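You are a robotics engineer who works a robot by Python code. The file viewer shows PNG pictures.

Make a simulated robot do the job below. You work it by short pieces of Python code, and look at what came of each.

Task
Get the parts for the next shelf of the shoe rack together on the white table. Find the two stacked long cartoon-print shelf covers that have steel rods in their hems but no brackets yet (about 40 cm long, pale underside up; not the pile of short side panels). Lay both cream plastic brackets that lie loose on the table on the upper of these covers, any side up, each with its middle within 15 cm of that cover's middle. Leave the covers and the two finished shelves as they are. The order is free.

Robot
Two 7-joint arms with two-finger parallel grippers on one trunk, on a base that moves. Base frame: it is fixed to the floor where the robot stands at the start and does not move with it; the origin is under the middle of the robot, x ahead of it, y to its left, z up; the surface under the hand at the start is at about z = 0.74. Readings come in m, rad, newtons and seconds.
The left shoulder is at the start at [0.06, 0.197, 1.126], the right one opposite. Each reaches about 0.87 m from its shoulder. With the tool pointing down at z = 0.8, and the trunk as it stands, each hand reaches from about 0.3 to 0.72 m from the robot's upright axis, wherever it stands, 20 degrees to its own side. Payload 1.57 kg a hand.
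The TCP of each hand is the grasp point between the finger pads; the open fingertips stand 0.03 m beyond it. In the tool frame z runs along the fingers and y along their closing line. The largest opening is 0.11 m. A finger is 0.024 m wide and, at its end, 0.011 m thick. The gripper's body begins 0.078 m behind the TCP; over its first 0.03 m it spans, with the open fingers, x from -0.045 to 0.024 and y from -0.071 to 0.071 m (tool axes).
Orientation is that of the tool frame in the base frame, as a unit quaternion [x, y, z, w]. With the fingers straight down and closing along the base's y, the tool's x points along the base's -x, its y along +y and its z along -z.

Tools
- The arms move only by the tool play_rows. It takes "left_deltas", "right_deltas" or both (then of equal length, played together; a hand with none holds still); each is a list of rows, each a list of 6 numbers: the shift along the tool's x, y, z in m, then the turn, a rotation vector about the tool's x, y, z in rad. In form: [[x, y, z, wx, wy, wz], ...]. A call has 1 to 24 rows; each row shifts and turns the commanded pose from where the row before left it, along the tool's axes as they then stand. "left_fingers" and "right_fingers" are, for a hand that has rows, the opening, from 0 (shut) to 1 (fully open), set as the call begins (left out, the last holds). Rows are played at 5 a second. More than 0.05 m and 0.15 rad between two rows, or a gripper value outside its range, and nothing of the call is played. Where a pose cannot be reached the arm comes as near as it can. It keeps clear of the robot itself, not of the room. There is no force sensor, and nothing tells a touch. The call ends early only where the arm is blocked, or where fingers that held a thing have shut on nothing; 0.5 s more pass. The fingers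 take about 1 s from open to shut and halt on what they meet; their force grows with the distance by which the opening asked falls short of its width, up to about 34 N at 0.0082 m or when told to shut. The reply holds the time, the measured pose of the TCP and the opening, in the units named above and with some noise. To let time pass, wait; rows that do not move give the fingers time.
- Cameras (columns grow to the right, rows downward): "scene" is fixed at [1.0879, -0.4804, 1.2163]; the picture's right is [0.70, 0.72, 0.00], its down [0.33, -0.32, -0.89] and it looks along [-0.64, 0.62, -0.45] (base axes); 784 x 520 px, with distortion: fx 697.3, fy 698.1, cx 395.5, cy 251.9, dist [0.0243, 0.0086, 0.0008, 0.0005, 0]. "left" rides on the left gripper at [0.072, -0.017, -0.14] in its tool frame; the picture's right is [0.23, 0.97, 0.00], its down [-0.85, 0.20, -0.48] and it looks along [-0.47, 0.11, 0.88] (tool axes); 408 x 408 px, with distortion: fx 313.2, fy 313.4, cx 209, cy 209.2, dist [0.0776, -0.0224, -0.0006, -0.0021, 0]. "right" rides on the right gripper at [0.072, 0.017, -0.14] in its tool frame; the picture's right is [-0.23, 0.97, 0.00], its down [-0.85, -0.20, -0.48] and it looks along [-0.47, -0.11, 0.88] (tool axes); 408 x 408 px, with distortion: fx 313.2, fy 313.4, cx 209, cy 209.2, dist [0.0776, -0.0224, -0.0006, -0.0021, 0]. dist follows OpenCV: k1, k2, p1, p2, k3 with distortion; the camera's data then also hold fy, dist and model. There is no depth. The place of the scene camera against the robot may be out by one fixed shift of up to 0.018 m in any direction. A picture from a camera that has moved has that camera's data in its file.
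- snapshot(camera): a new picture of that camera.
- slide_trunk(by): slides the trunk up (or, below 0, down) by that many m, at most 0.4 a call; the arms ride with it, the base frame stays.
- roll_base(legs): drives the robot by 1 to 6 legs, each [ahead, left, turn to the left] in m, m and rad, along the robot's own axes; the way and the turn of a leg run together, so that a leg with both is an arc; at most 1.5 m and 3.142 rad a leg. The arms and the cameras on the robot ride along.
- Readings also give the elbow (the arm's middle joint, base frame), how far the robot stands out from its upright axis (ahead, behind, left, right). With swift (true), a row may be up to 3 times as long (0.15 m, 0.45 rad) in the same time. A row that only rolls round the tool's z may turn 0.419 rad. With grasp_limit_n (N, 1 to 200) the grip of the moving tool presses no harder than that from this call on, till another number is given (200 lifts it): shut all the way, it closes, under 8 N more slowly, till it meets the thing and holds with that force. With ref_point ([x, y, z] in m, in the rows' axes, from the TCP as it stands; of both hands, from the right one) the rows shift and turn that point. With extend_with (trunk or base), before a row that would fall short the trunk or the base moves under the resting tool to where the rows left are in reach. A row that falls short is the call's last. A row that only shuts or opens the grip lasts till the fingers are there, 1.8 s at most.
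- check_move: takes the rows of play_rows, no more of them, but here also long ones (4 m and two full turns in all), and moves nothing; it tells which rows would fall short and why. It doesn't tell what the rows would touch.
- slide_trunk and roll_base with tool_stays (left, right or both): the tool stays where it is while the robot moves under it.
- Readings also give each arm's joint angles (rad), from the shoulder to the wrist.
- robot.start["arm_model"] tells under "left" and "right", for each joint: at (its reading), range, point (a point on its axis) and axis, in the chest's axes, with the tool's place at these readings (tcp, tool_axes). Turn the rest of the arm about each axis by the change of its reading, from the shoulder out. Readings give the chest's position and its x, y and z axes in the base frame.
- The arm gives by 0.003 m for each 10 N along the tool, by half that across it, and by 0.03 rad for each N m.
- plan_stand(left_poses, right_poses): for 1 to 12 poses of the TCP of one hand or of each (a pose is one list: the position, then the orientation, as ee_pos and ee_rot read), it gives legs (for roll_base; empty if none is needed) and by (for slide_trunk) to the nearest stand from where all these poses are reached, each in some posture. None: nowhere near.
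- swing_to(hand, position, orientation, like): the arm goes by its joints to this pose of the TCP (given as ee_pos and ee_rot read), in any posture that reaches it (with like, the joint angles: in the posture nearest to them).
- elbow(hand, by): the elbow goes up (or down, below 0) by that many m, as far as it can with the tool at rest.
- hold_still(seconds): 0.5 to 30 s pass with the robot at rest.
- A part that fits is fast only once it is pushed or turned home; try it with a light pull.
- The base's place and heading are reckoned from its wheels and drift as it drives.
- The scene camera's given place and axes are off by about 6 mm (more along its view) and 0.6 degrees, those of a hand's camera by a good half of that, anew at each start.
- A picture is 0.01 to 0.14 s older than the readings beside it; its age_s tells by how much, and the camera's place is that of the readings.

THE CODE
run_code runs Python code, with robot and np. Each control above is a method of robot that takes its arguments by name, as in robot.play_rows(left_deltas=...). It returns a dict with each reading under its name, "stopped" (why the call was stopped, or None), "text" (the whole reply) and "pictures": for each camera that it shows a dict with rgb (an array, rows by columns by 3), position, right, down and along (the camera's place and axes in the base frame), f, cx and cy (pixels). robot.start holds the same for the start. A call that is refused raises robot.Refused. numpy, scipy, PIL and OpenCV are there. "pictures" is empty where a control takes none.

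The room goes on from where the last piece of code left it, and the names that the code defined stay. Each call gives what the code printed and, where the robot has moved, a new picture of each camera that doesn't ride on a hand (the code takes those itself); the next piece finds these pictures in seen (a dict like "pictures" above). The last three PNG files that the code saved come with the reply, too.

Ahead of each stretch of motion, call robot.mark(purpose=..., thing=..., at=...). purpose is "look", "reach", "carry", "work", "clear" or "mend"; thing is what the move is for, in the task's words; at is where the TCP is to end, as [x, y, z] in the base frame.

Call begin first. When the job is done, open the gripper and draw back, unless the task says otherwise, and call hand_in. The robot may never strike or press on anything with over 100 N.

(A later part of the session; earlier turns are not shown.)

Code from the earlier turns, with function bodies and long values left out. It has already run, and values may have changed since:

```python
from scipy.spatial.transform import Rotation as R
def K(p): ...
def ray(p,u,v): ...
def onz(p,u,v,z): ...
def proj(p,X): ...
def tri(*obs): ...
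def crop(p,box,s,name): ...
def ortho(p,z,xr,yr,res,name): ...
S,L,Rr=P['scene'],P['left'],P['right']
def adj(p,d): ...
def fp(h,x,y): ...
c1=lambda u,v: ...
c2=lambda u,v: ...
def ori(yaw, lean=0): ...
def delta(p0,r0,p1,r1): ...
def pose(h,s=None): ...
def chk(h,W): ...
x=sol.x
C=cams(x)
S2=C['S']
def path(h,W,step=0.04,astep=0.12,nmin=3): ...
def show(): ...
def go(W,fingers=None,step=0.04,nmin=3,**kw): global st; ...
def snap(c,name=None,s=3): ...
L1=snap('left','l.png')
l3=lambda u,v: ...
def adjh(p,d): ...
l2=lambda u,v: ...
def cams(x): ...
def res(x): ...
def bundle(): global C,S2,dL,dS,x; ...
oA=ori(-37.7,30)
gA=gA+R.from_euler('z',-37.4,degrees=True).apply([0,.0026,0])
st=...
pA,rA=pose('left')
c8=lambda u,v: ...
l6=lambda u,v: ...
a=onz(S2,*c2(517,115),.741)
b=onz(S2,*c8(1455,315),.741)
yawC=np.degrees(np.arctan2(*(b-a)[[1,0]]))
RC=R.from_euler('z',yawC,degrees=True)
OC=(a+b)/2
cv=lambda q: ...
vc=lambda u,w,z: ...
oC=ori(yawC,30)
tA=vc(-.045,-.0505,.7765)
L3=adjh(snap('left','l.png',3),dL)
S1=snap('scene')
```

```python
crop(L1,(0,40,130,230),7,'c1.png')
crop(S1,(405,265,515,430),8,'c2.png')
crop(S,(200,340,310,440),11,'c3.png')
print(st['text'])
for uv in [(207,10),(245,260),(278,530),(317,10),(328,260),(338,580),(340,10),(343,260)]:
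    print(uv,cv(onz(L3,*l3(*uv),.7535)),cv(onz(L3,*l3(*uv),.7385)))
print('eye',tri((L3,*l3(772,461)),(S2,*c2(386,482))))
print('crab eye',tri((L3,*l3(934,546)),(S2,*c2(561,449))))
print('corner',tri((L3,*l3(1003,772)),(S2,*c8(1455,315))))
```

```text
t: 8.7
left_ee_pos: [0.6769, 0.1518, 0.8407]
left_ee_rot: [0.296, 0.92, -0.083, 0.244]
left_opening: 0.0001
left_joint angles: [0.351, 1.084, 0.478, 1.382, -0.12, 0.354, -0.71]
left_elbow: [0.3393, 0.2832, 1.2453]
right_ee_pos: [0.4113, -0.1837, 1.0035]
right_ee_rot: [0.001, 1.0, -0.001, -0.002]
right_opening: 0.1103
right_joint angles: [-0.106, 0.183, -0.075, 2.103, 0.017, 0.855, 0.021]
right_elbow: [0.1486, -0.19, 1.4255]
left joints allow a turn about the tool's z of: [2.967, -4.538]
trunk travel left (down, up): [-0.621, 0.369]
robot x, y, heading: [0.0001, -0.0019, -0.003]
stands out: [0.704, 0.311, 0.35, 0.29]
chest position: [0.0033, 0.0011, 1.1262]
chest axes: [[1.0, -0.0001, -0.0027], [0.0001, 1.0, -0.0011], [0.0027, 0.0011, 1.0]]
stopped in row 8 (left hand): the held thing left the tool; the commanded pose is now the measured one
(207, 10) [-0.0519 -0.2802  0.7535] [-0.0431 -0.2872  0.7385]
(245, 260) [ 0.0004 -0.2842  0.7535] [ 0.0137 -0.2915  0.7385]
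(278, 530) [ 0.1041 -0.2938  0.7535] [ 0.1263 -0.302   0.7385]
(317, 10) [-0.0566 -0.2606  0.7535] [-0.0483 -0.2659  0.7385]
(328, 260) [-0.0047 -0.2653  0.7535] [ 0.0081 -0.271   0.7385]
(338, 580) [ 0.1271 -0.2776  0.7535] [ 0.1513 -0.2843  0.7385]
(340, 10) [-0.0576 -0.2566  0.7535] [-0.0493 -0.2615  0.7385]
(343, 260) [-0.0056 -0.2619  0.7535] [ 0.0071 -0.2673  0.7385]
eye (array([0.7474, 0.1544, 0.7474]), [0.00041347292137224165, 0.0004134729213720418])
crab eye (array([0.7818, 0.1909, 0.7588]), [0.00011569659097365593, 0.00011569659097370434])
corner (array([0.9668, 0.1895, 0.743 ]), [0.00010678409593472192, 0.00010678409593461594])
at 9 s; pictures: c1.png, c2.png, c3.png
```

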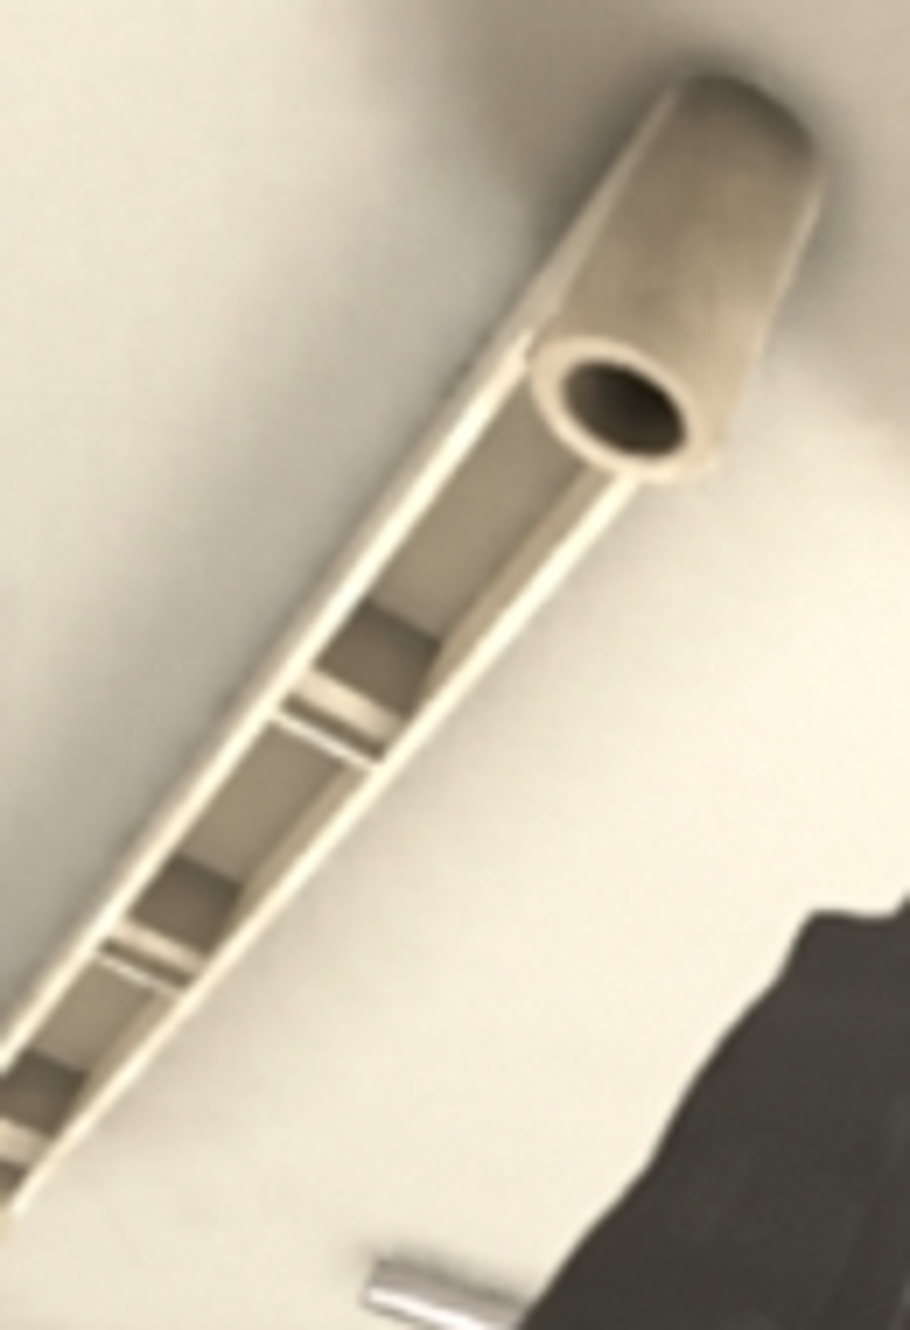

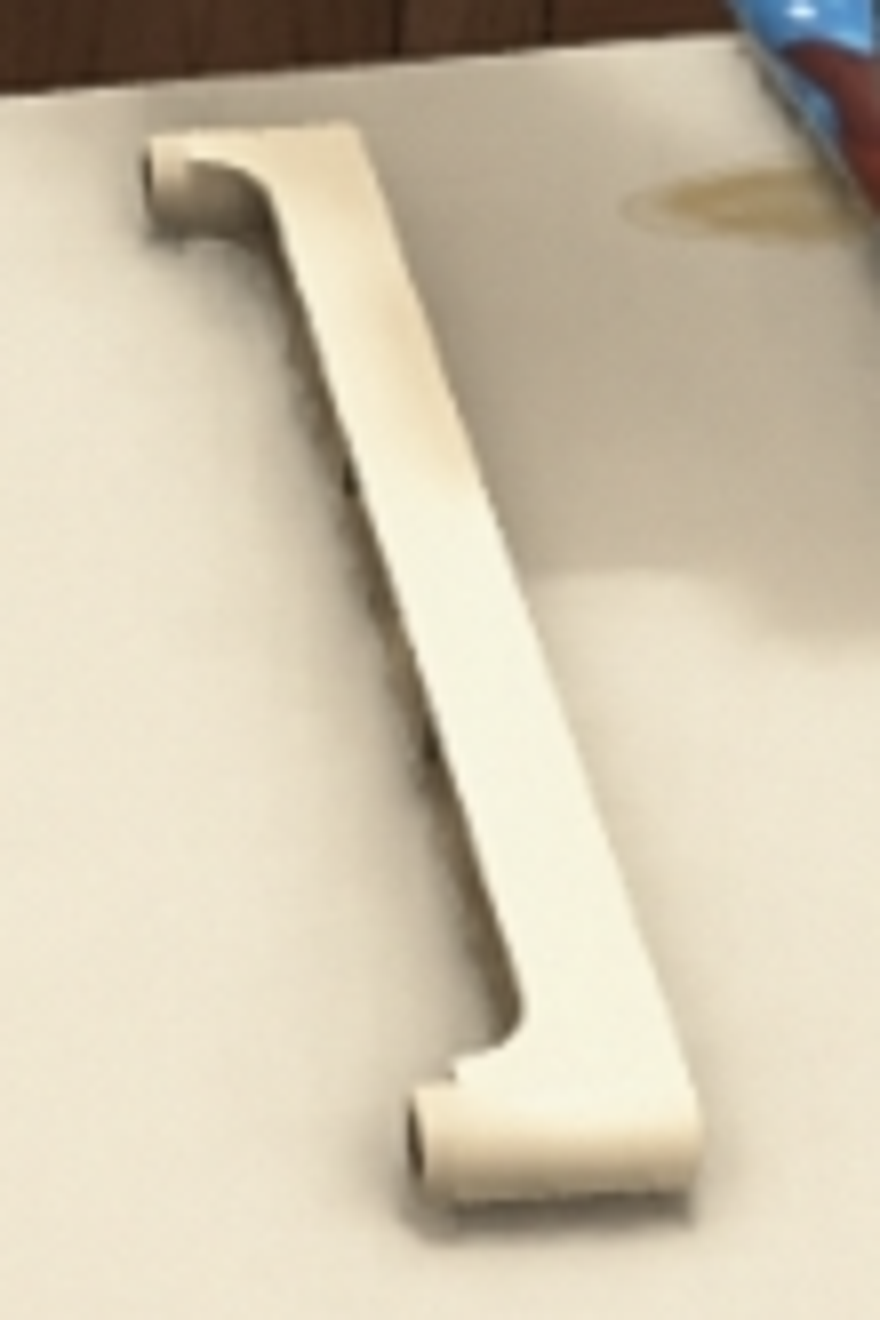

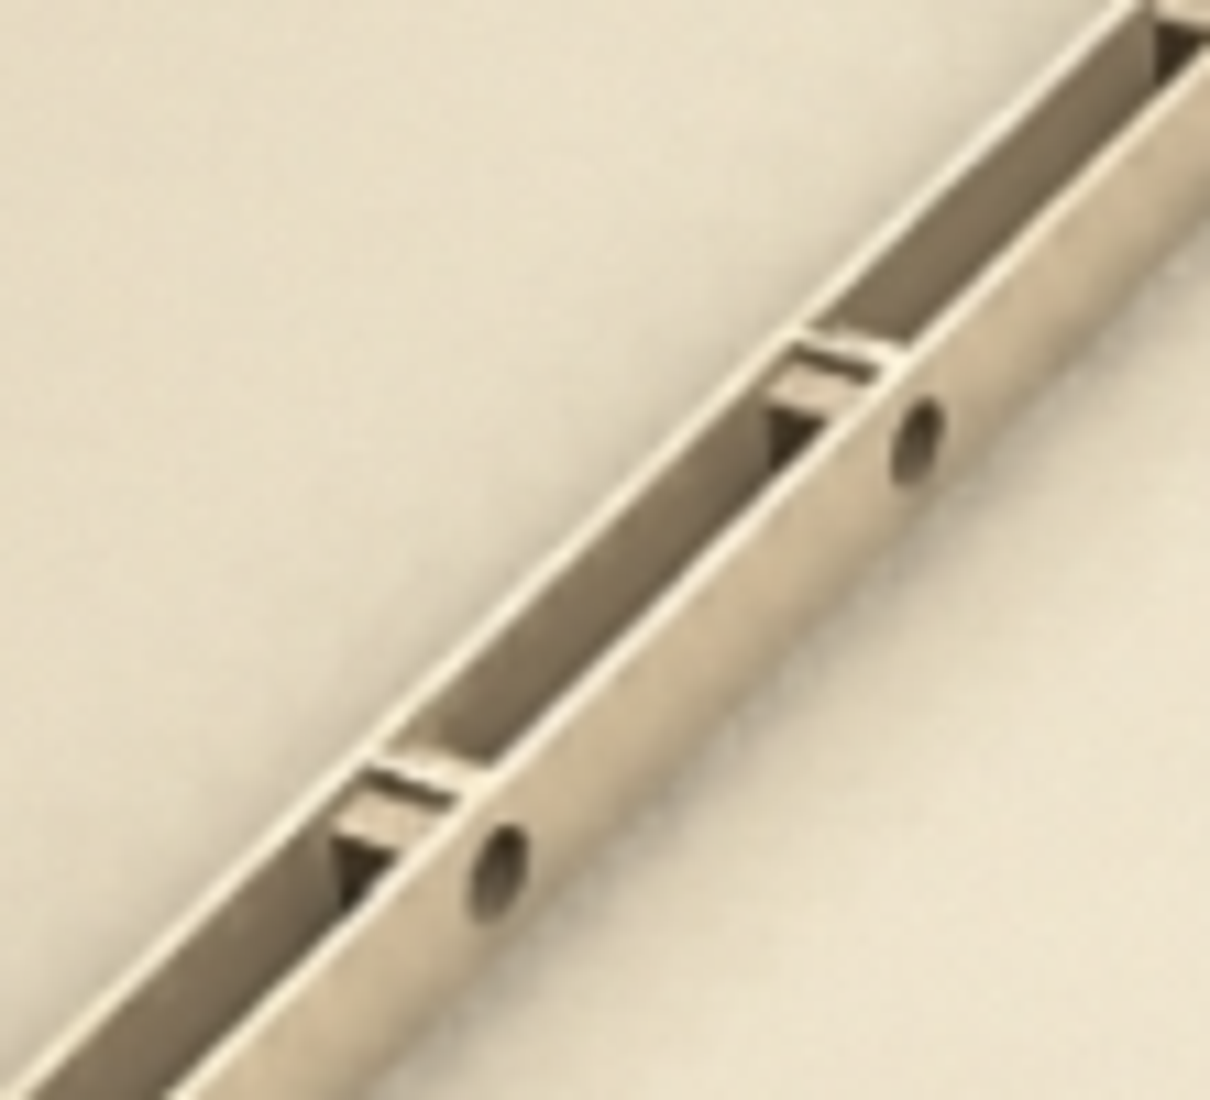

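```python
k8=lambda u,v:(405+u/8-.5,265+v/8-.5)
for n,uv,z in [('far back',(357,125),.751),('near back',(700,1115),.751),('far in',(270,195),.7535),('near in',(522,1000),.7535),('far hole',(148,180),.746),('near hole',(418,1140),.746),('rib',(350,478),.745),('rib',(430,742),.745),('back',(450,395),.7535),('back',(620,870),.7535)]:
    print(n,cv(onz(S1,*k8(*uv),z)))
for lean in (8,12,15,18,21):
  for u in (-.075,-.09):
    o=ori(yawC,lean)
    print(lean,u,chk('left',[(vc(-.035,-.272,.77),ori(-38.6,lean)),(vc(-.035,-.272,.82),ori(-38.6,lean)),(vc(u,-.05,.82),o),(vc(u,-.05,.772),o)])[:110])
```

```text
far back [-0.1245 -0.2539  0.751 ]
near back [ 0.1355 -0.2771  0.751 ]
far in [-0.0999 -0.2754  0.7535]
near in [ 0.1118 -0.2941  0.7535]
far hole [-0.1211 -0.2911  0.746 ]
near hole [ 0.1278 -0.3123  0.746 ]
rib [-0.027  -0.2806  0.745 ]
rib [ 0.0423 -0.287   0.745 ]
back [-0.0344 -0.2629  0.7535]
back [ 0.0871 -0.273   0.7535]
8 -0.075 left hand would fall short: row 3, 4 (row 3: the arm is stretched; short by 0.026 m and 0.017 rad; no clear po
8 -0.09 left hand would fall short: row 3, 4 (row 3: the arm is stretched; short by 0.006 m and 0.0 rad; the last pose
12 -0.075 left hand would fall short: row 3, 4 (row 3: the arm is stretched; short by 0.005 m and 0.0 rad; the last pose
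12 -0.09 every row is in reach
15 -0.075 every row is in reach
15 -0.09 every row is in reach
18 -0.075 every row is in reach
18 -0.09 every row is in reach
21 -0.075 every row is in reach
21 -0.09 every row is in reach
at 9 s; pictures: scene
```

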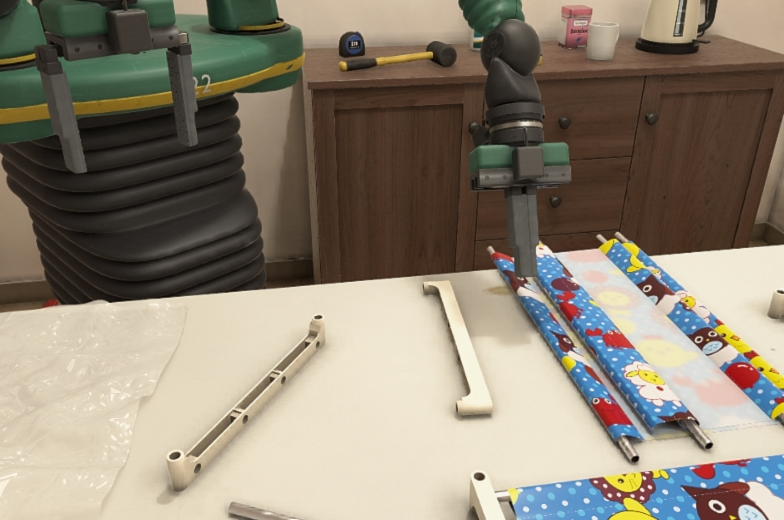

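```python
LEAN=13
oA=ori(yawC-5.05,LEAN);gA=vc(-.031,-.2724,.770);oC=ori(yawC,LEAN)
print(chk('left',[(gA,oA),(gA+[0,0,.05],oA),(vc(-.086,-.05,.82),oC),(vc(-.086,-.05,.772),oC)]))
robot.mark(purpose='mend',thing='cream plastic bracket that slipped: grip it anew at its rib',at=gA.tolist())
go([(gA+[0,.012,.05],oA),(gA+[0,0,.022],oA),(gA,oA)],fingers=.45,step=.025)
L4=adjh(snap('left','l.png',3),dL);S1=snap('scene');crop(S1,(405,265,515,430),8,'c2.png')
```

```text
every row is in reach
t 10.6 stopped None [0.6268 0.0901 0.7716] yaw -38.430512732071826 lean 13.111882294974555 roll 0.06991441440235474 open 0.0495 [0.0017, -0.0007, 1.1261]
at 11 s; pictures: scene, l.png, c2.png
```

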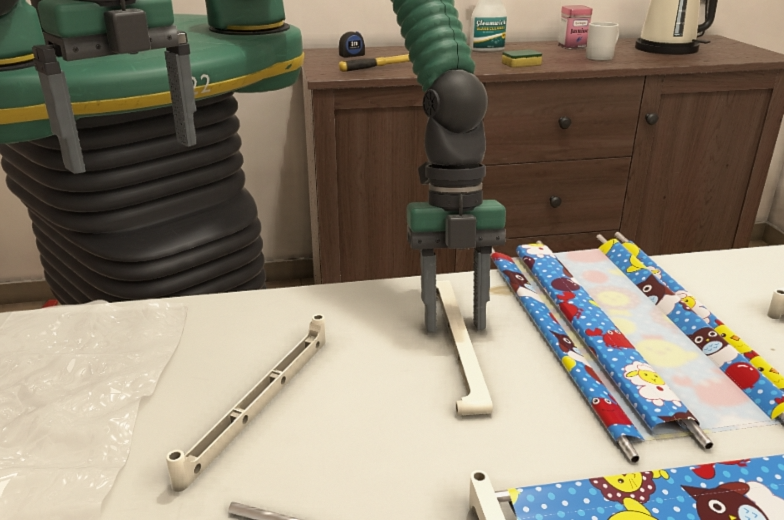

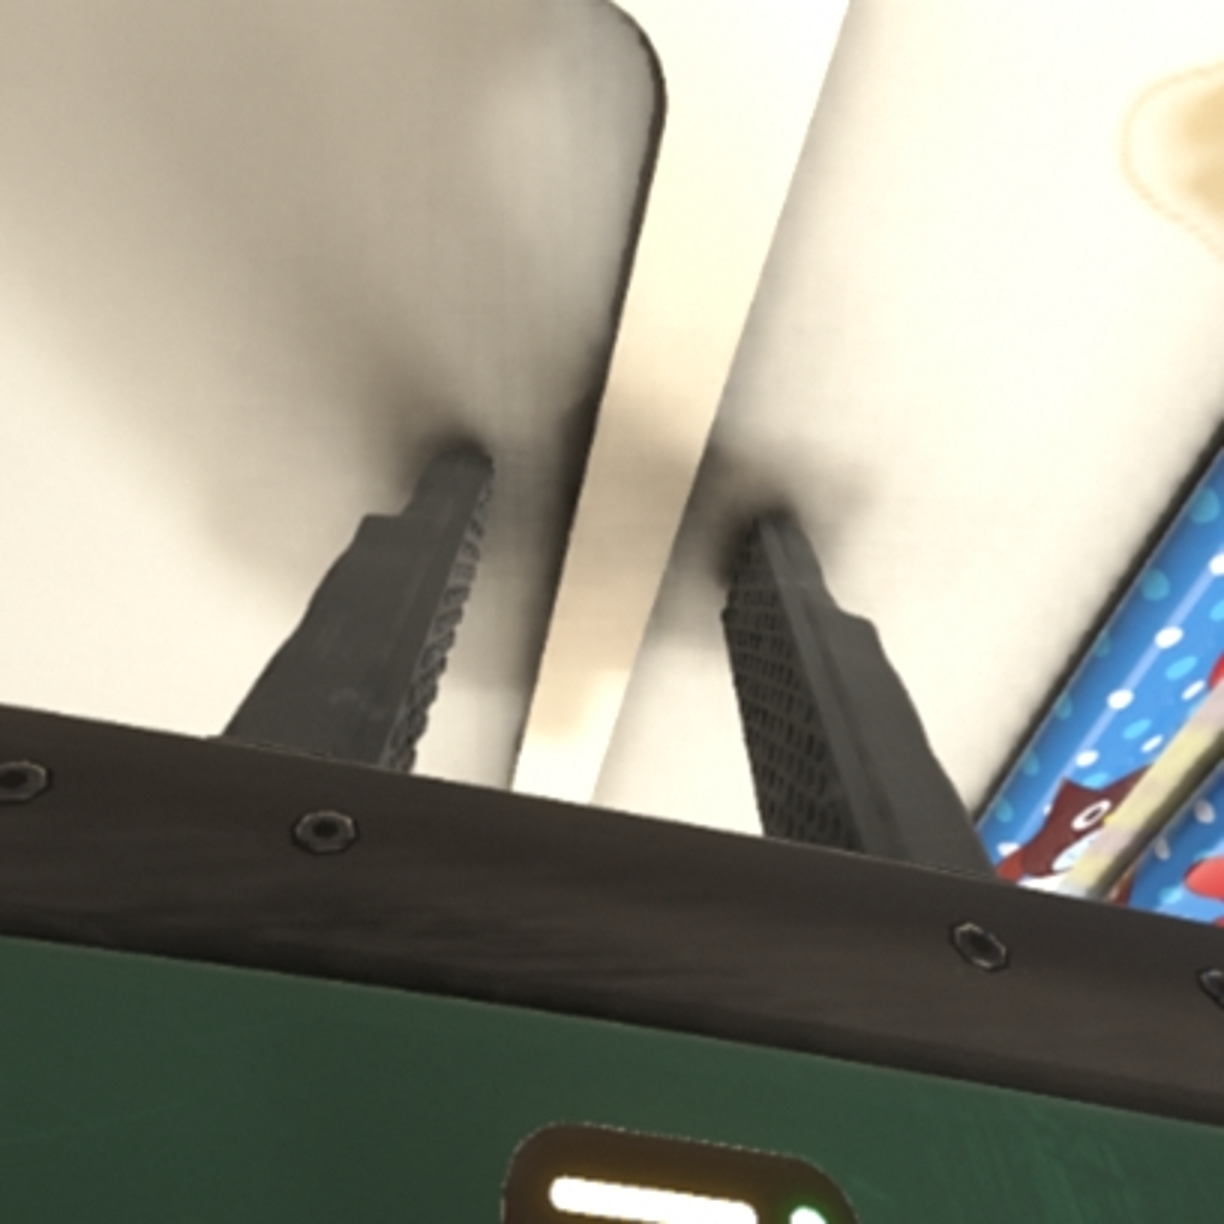

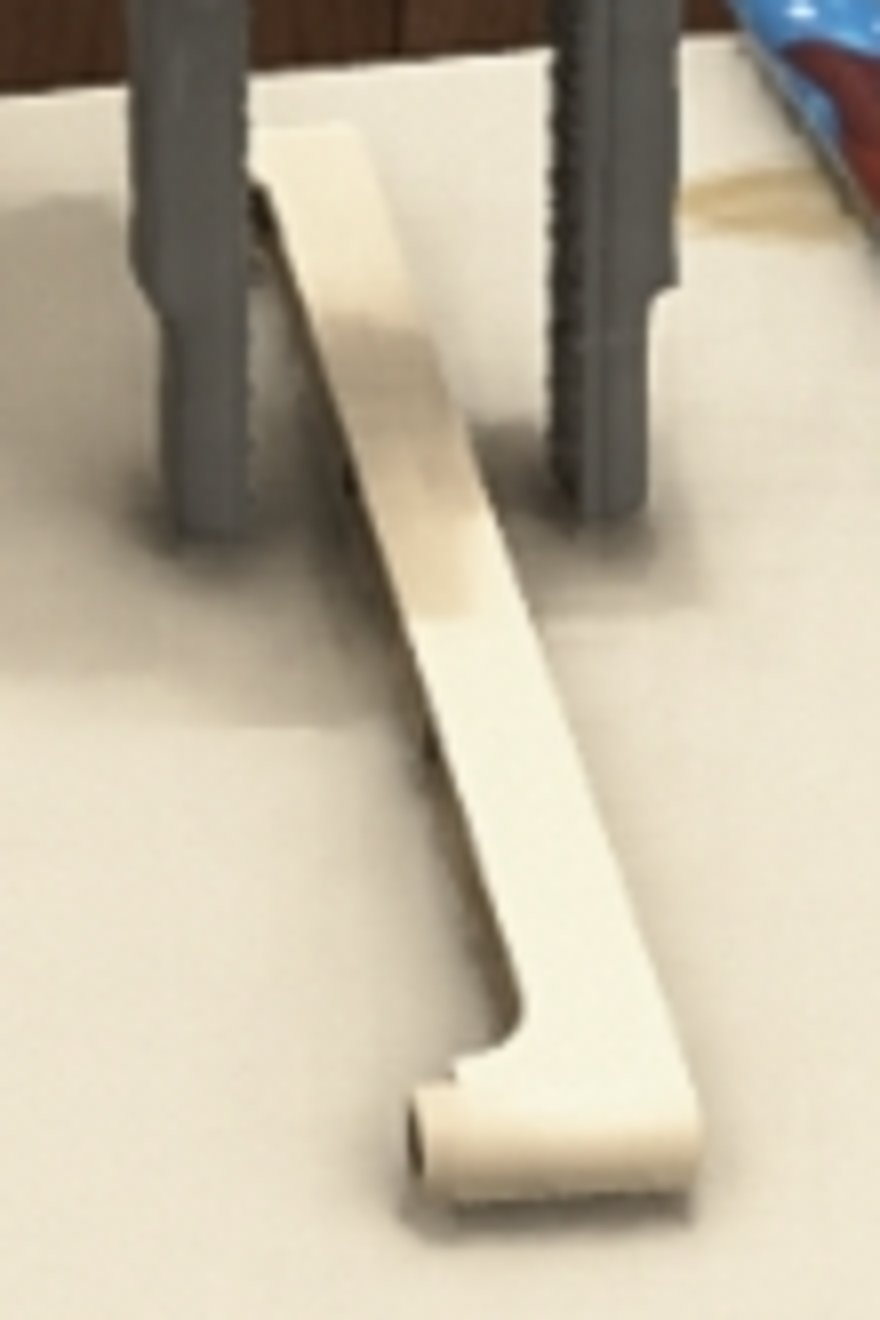

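```python
print(robot.snapshot(camera='left').get('left_ee_pos'))
st=robot.play_rows(left_deltas=[[0]*6],left_fingers=0,grasp_limit_n=15);show()
pA,rA=pose('left');print(cv(pA))
L5=adjh(snap('left','l.png',3),dL);S1=snap('scene');crop(S1,(405,265,515,430),8,'c2.png')
```

```text
None
t 13.0 stopped None [0.627  0.0901 0.7716] yaw -38.4348499440164 lean 13.00421573770343 roll 0.03244268026063251 open 0.0171 [0.0015, -0.0009, 1.126]
[-0.0302 -0.2722  0.7716]
at 13 s; pictures: scene, l.png, c2.png
```

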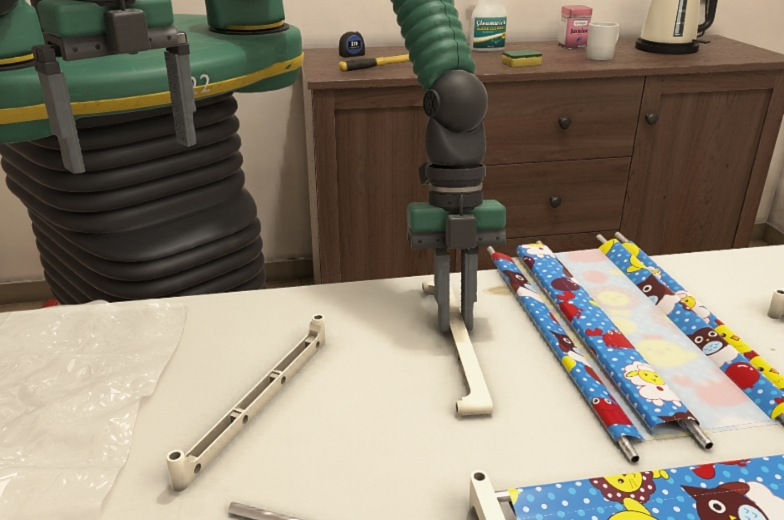

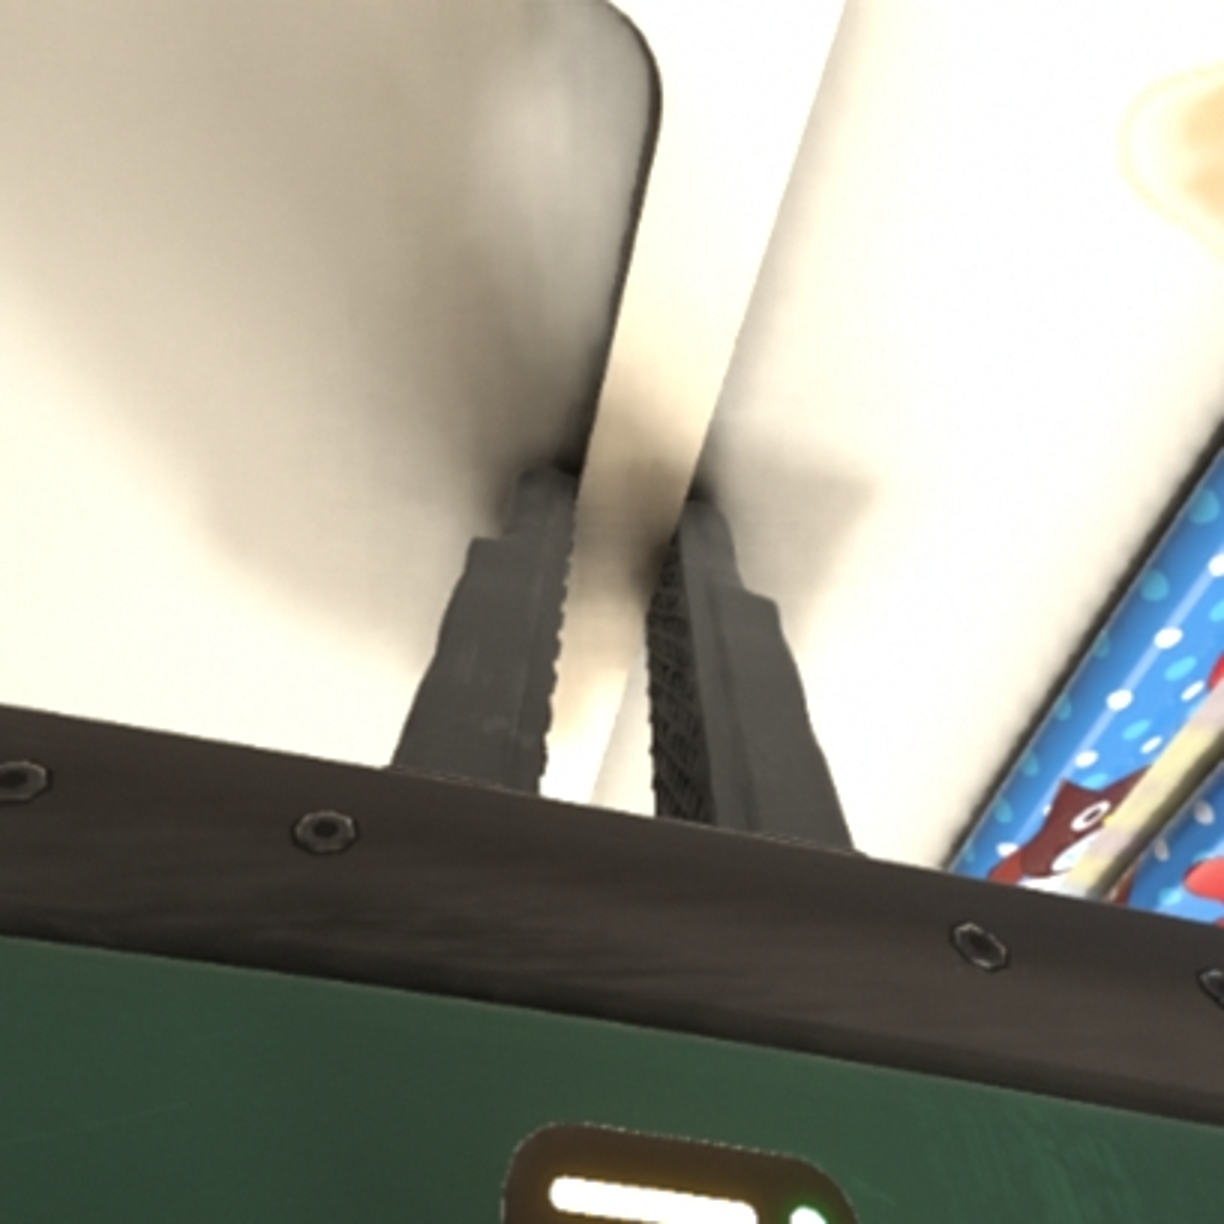

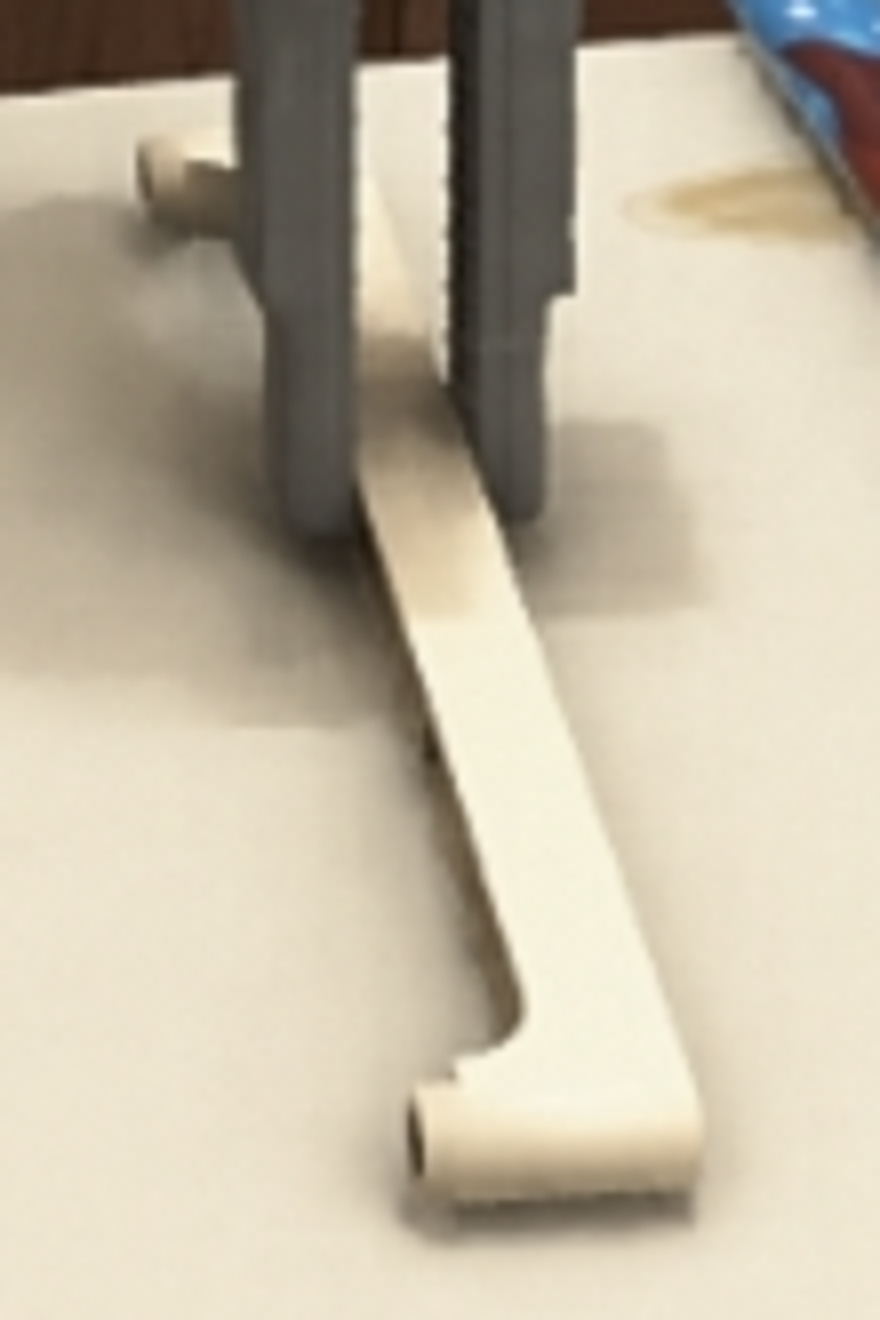

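```python
tA=vc(-.086,-.0505,.7745)
robot.mark(purpose='carry',thing='cream plastic bracket, onto the upper shelf cover',at=tA.tolist())
go([(pA+[0,0,.02],oA),(pA+[0.002,.008,.042],oA)],step=.02)
L6=adjh(snap('left','l.png',3),dL);S1=snap('scene');crop(S1,(405,225,535,410),7,'c2.png')
```

```text
t 14.4 stopped None [0.6288 0.0968 0.812 ] yaw -38.45131005044622 lean 12.934620175501184 roll -0.11259049796607999 open 0.0174 [0.0039, 0.0003, 1.1257]
at 14 s; pictures: scene, l.png, c2.png
```

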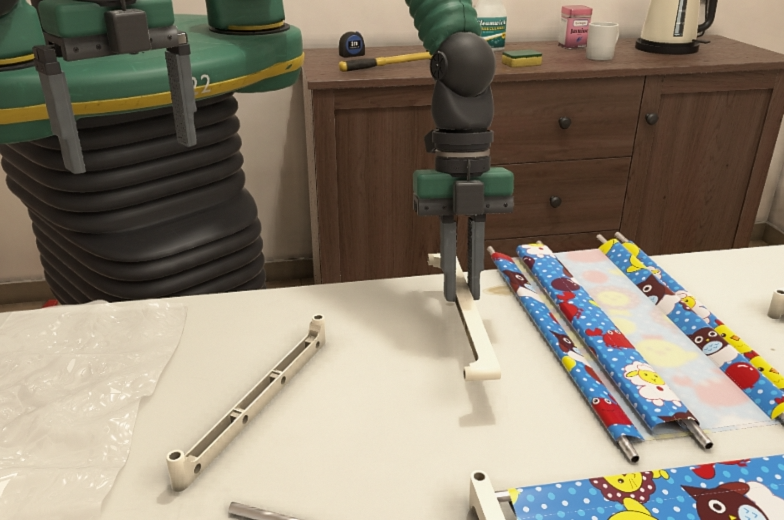

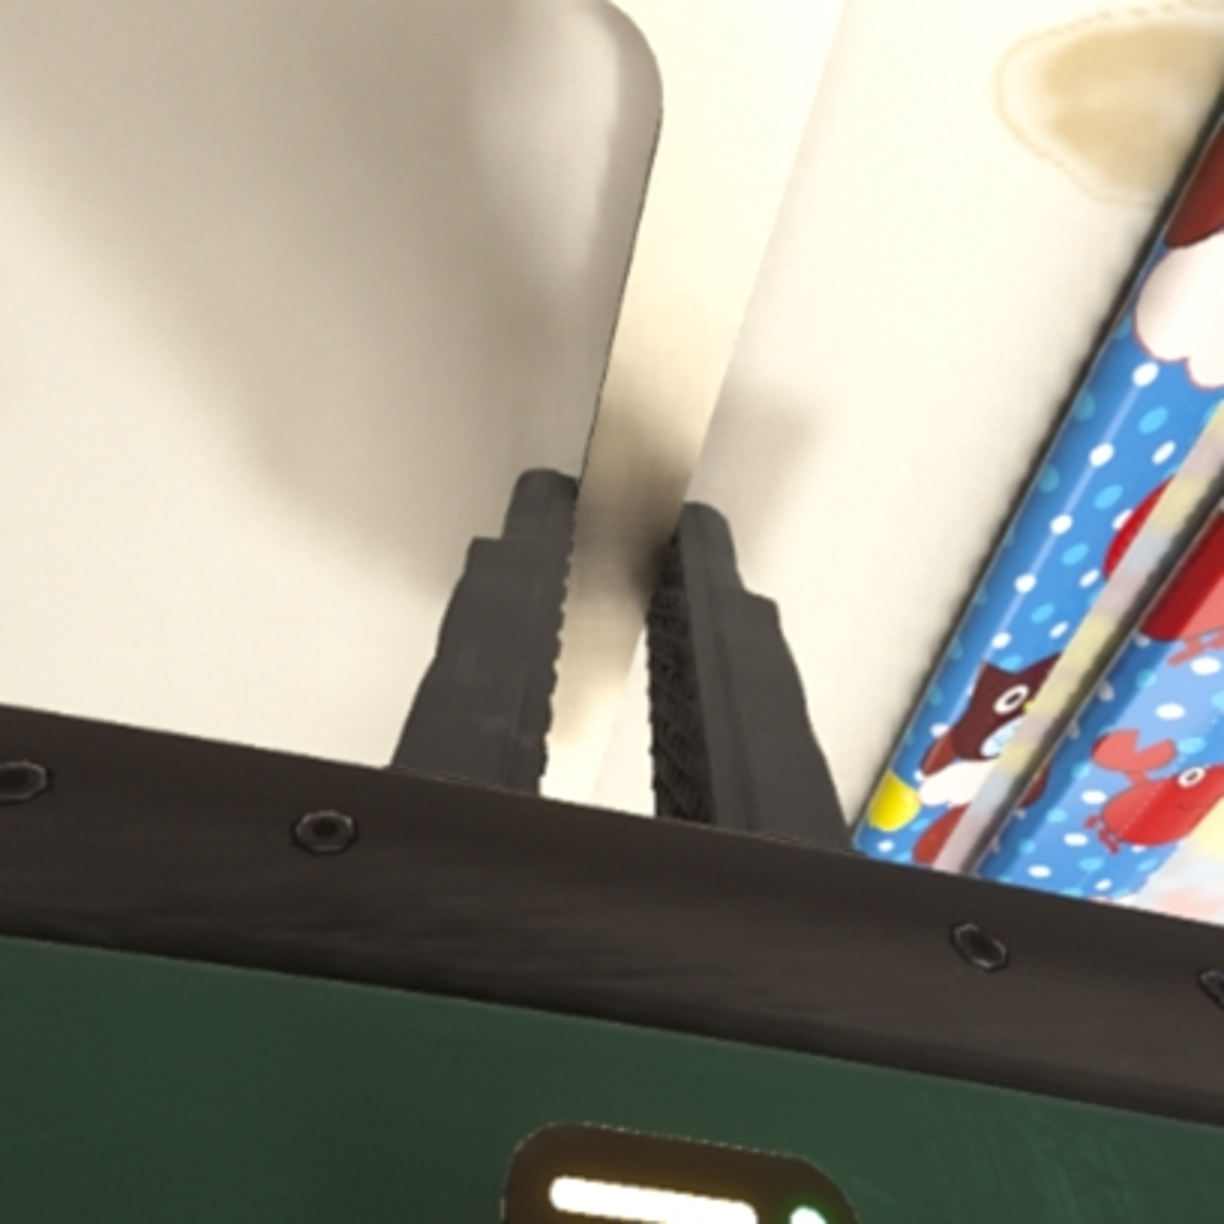

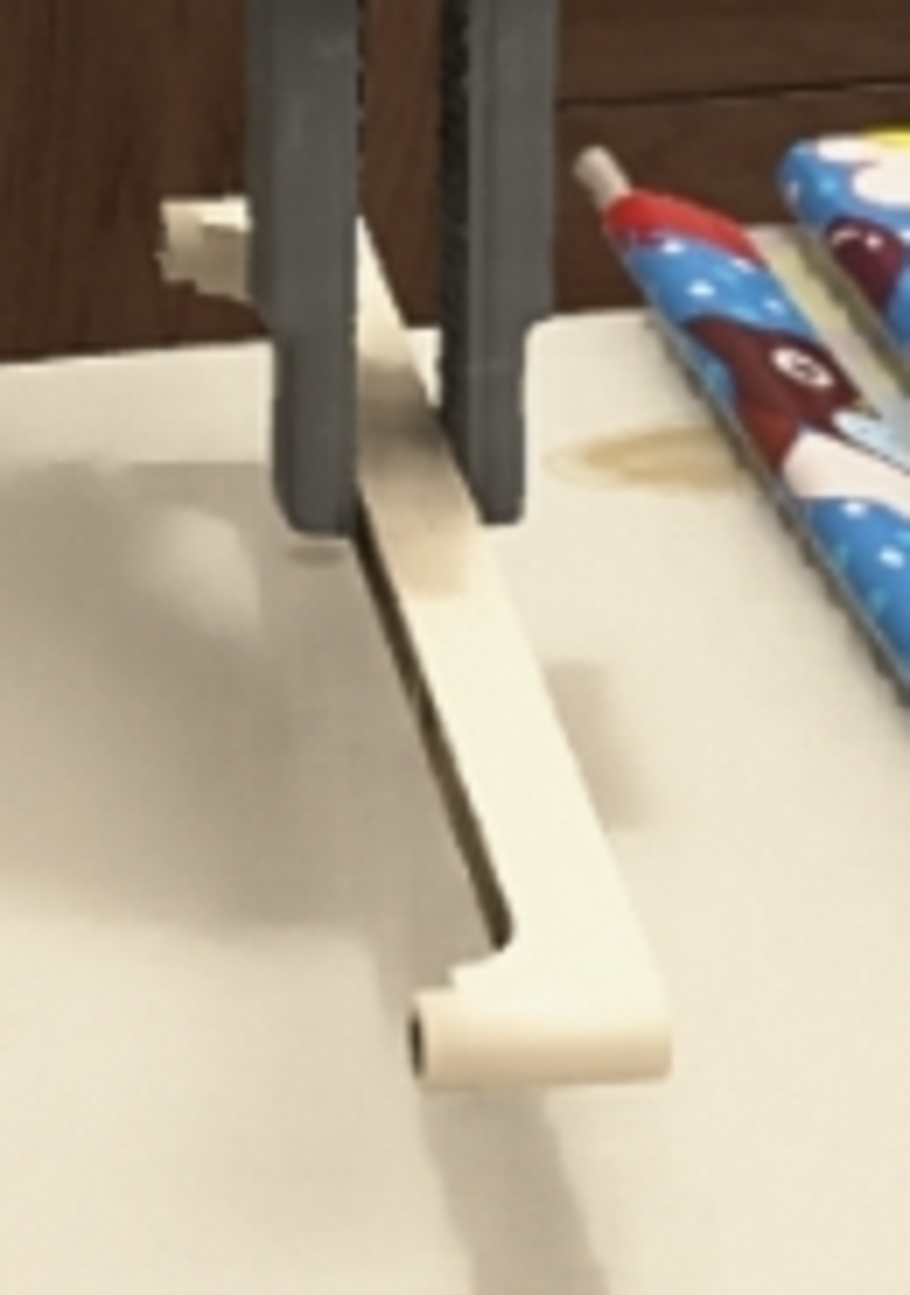

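```python
go([(vc(-.045,-.21,.818),ori(yawC-3.5,LEAN)),(vc(-.082,-.066,.816),oC),(vc(-.086,-.0505,.792),oC)],step=.03)
print(cv(pose('left')[0]))
L7=adjh(snap('left','l.png',3),dL);S1=snap('scene');crop(S1,(500,210,760,460),5,'c2.png')
```

```text
t 17.5 stopped None [0.7027 0.3077 0.7922] yaw -33.27901232672633 lean 13.171045160756295 roll 0.46114155938083295 open 0.0174 [0.003, 0.0018, 1.1255]
[-0.0869 -0.0489  0.7922]
at 17 s; pictures: scene, l.png, c2.png
```

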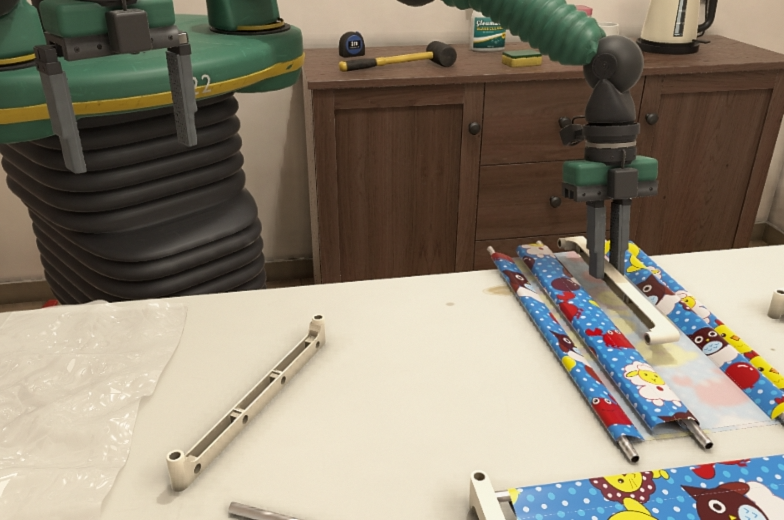

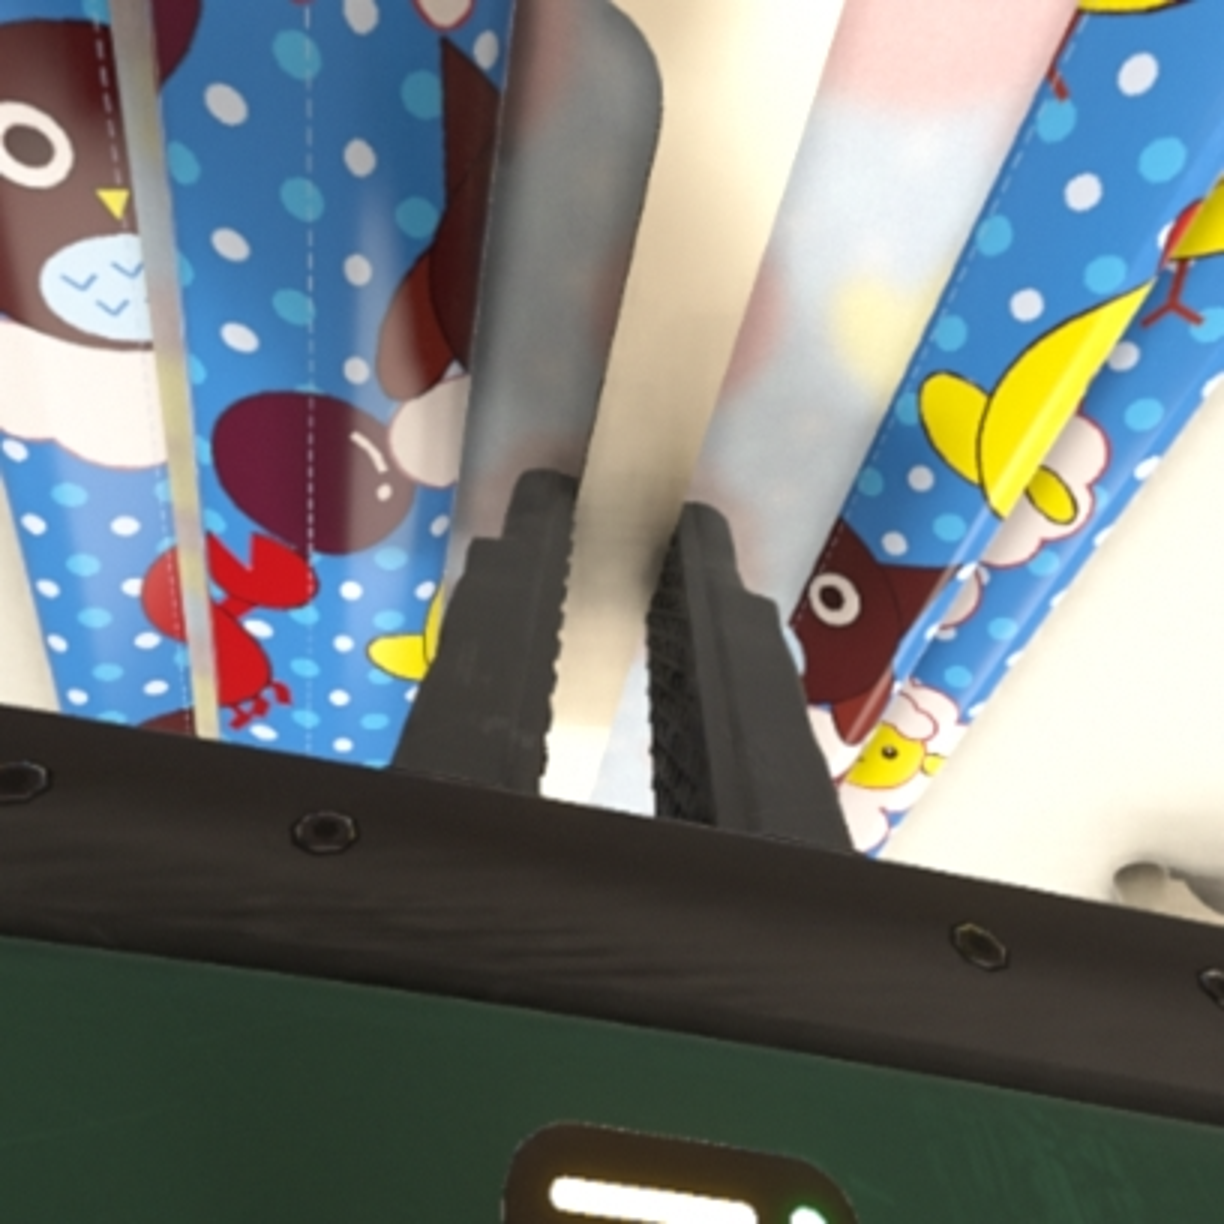

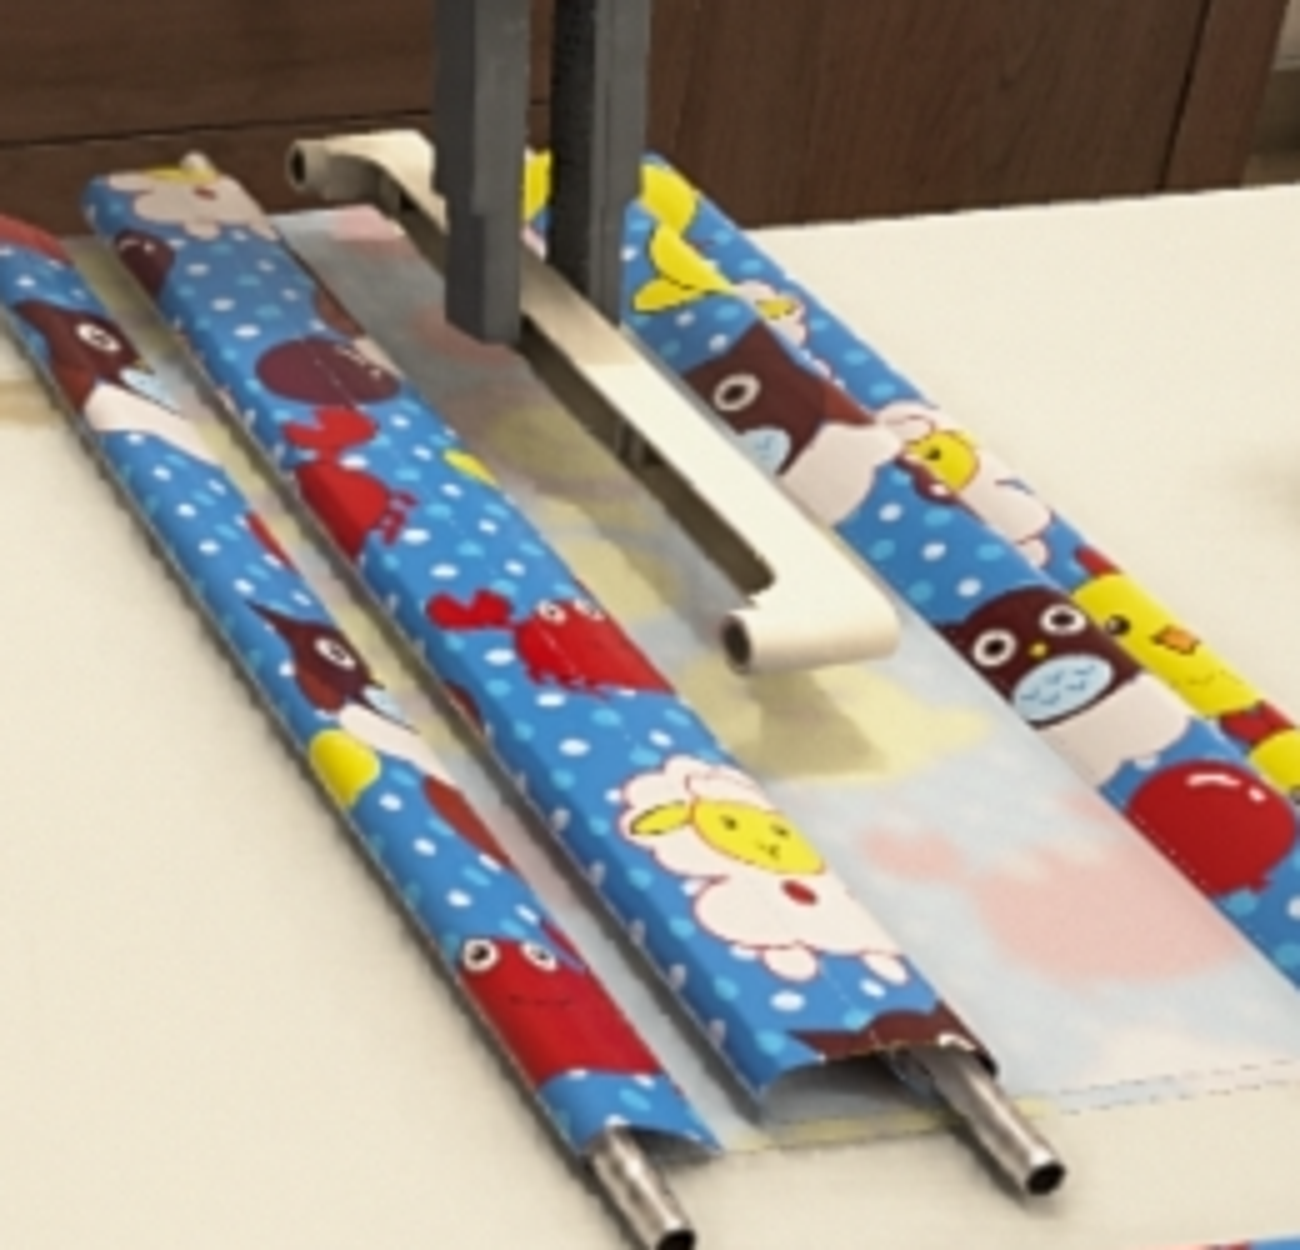

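```python
k5=lambda u,v:(500+u/5-.5,210+v/5-.5)
for uv,z in [((516,10),.749),((455,510),.749),((1075,15),.741),((840,510),.741),((1150,285),.753),((1000,520),.753),((660,120),.774),((582,470),.774),((840,10),.774),((690,490),.774),((592,795),.774)]:
    print(uv,cv(onz(L7,*l3(*uv),z)))
for uv in [(296,166),(737,643)]: print(cv(onz(S1,*k5(*uv),.7666)))
print('owl eye',cv(tri((L7,*l3(833,599)),(S1,*k5(735,391)))[0]))
print('owl corner',cv(tri((L7,*l3(838,516)),(S2,*c2(662,258)))[0]))
print('yellow corner',cv(tri((L7,*l3(1078,10)),(S2,*c2(540,137)))[0]))
```

```text
(516, 10) [-0.1565 -0.0802  0.749 ]
(455, 510) [-0.0671 -0.0808  0.749 ]
(1075, 15) [-0.1729  0.0007  0.741 ]
(840, 510) [-0.0823 -0.0001  0.741 ]
(1150, 285) [-0.1431  0.0277  0.753 ]
(1000, 520) [-0.095   0.0269  0.753 ]
(660, 120) [-0.1538 -0.0575  0.774 ]
(582, 470) [-0.0992 -0.0576  0.774 ]
(840, 10) [-0.1701 -0.0391  0.774 ]
(690, 490) [-0.0999 -0.0387  0.774 ]
(592, 795) [-0.0131 -0.0387  0.774 ]
[-0.177  -0.0755  0.7666]
[ 0.0741 -0.0738  0.7666]
owl eye [-0.0633  0.0046  0.7472]
owl corner [-0.0822 -0.0012  0.743 ]
yellow corner [-0.174  -0.001   0.7434]
at 17 s; pictures: none, as the robot has not moved
```

```python
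tA=vc(-.0869,-.0503,.7752)
robot.mark(purpose='carry',thing='cream plastic bracket, onto the upper shelf cover',at=tA.tolist())
go([(tA,oC)],step=.015)
print(cv(pose('left')[0]))
L8=adjh(snap('left','l.png',2),dL);S1=snap('scene');crop(S1,(500,210,760,460),5,'c2.png')
Bm=(x[18+12:18+15]+x[18+15:18+18])/2;Bp=x[18+21:18+24]
Bq=onz(S2,*c1(124,878),Bp[2]);yawB=np.degrees(np.arctan2(*(Bq-Bp)[[1,0]]));print(Bm,Bp,Bq,(Bp+Bq)/2,yawB)
```

```text
t 18.7 stopped None [0.7013 0.3052 0.7761] yaw -33.728777717185714 lean 12.92787082590148 roll -0.28292118373311076 open 0.0174 [0.0031, 0.0018, 1.1255]
[-0.0867 -0.0518  0.7761]
[ 0.5818 -0.1694  0.7559] [ 0.537  -0.0522  0.7745] [ 0.6278 -0.2861  0.7745] [ 0.5824 -0.1691  0.7745] -68.78626594287358
at 19 s; pictures: scene, l.png, c2.png
```

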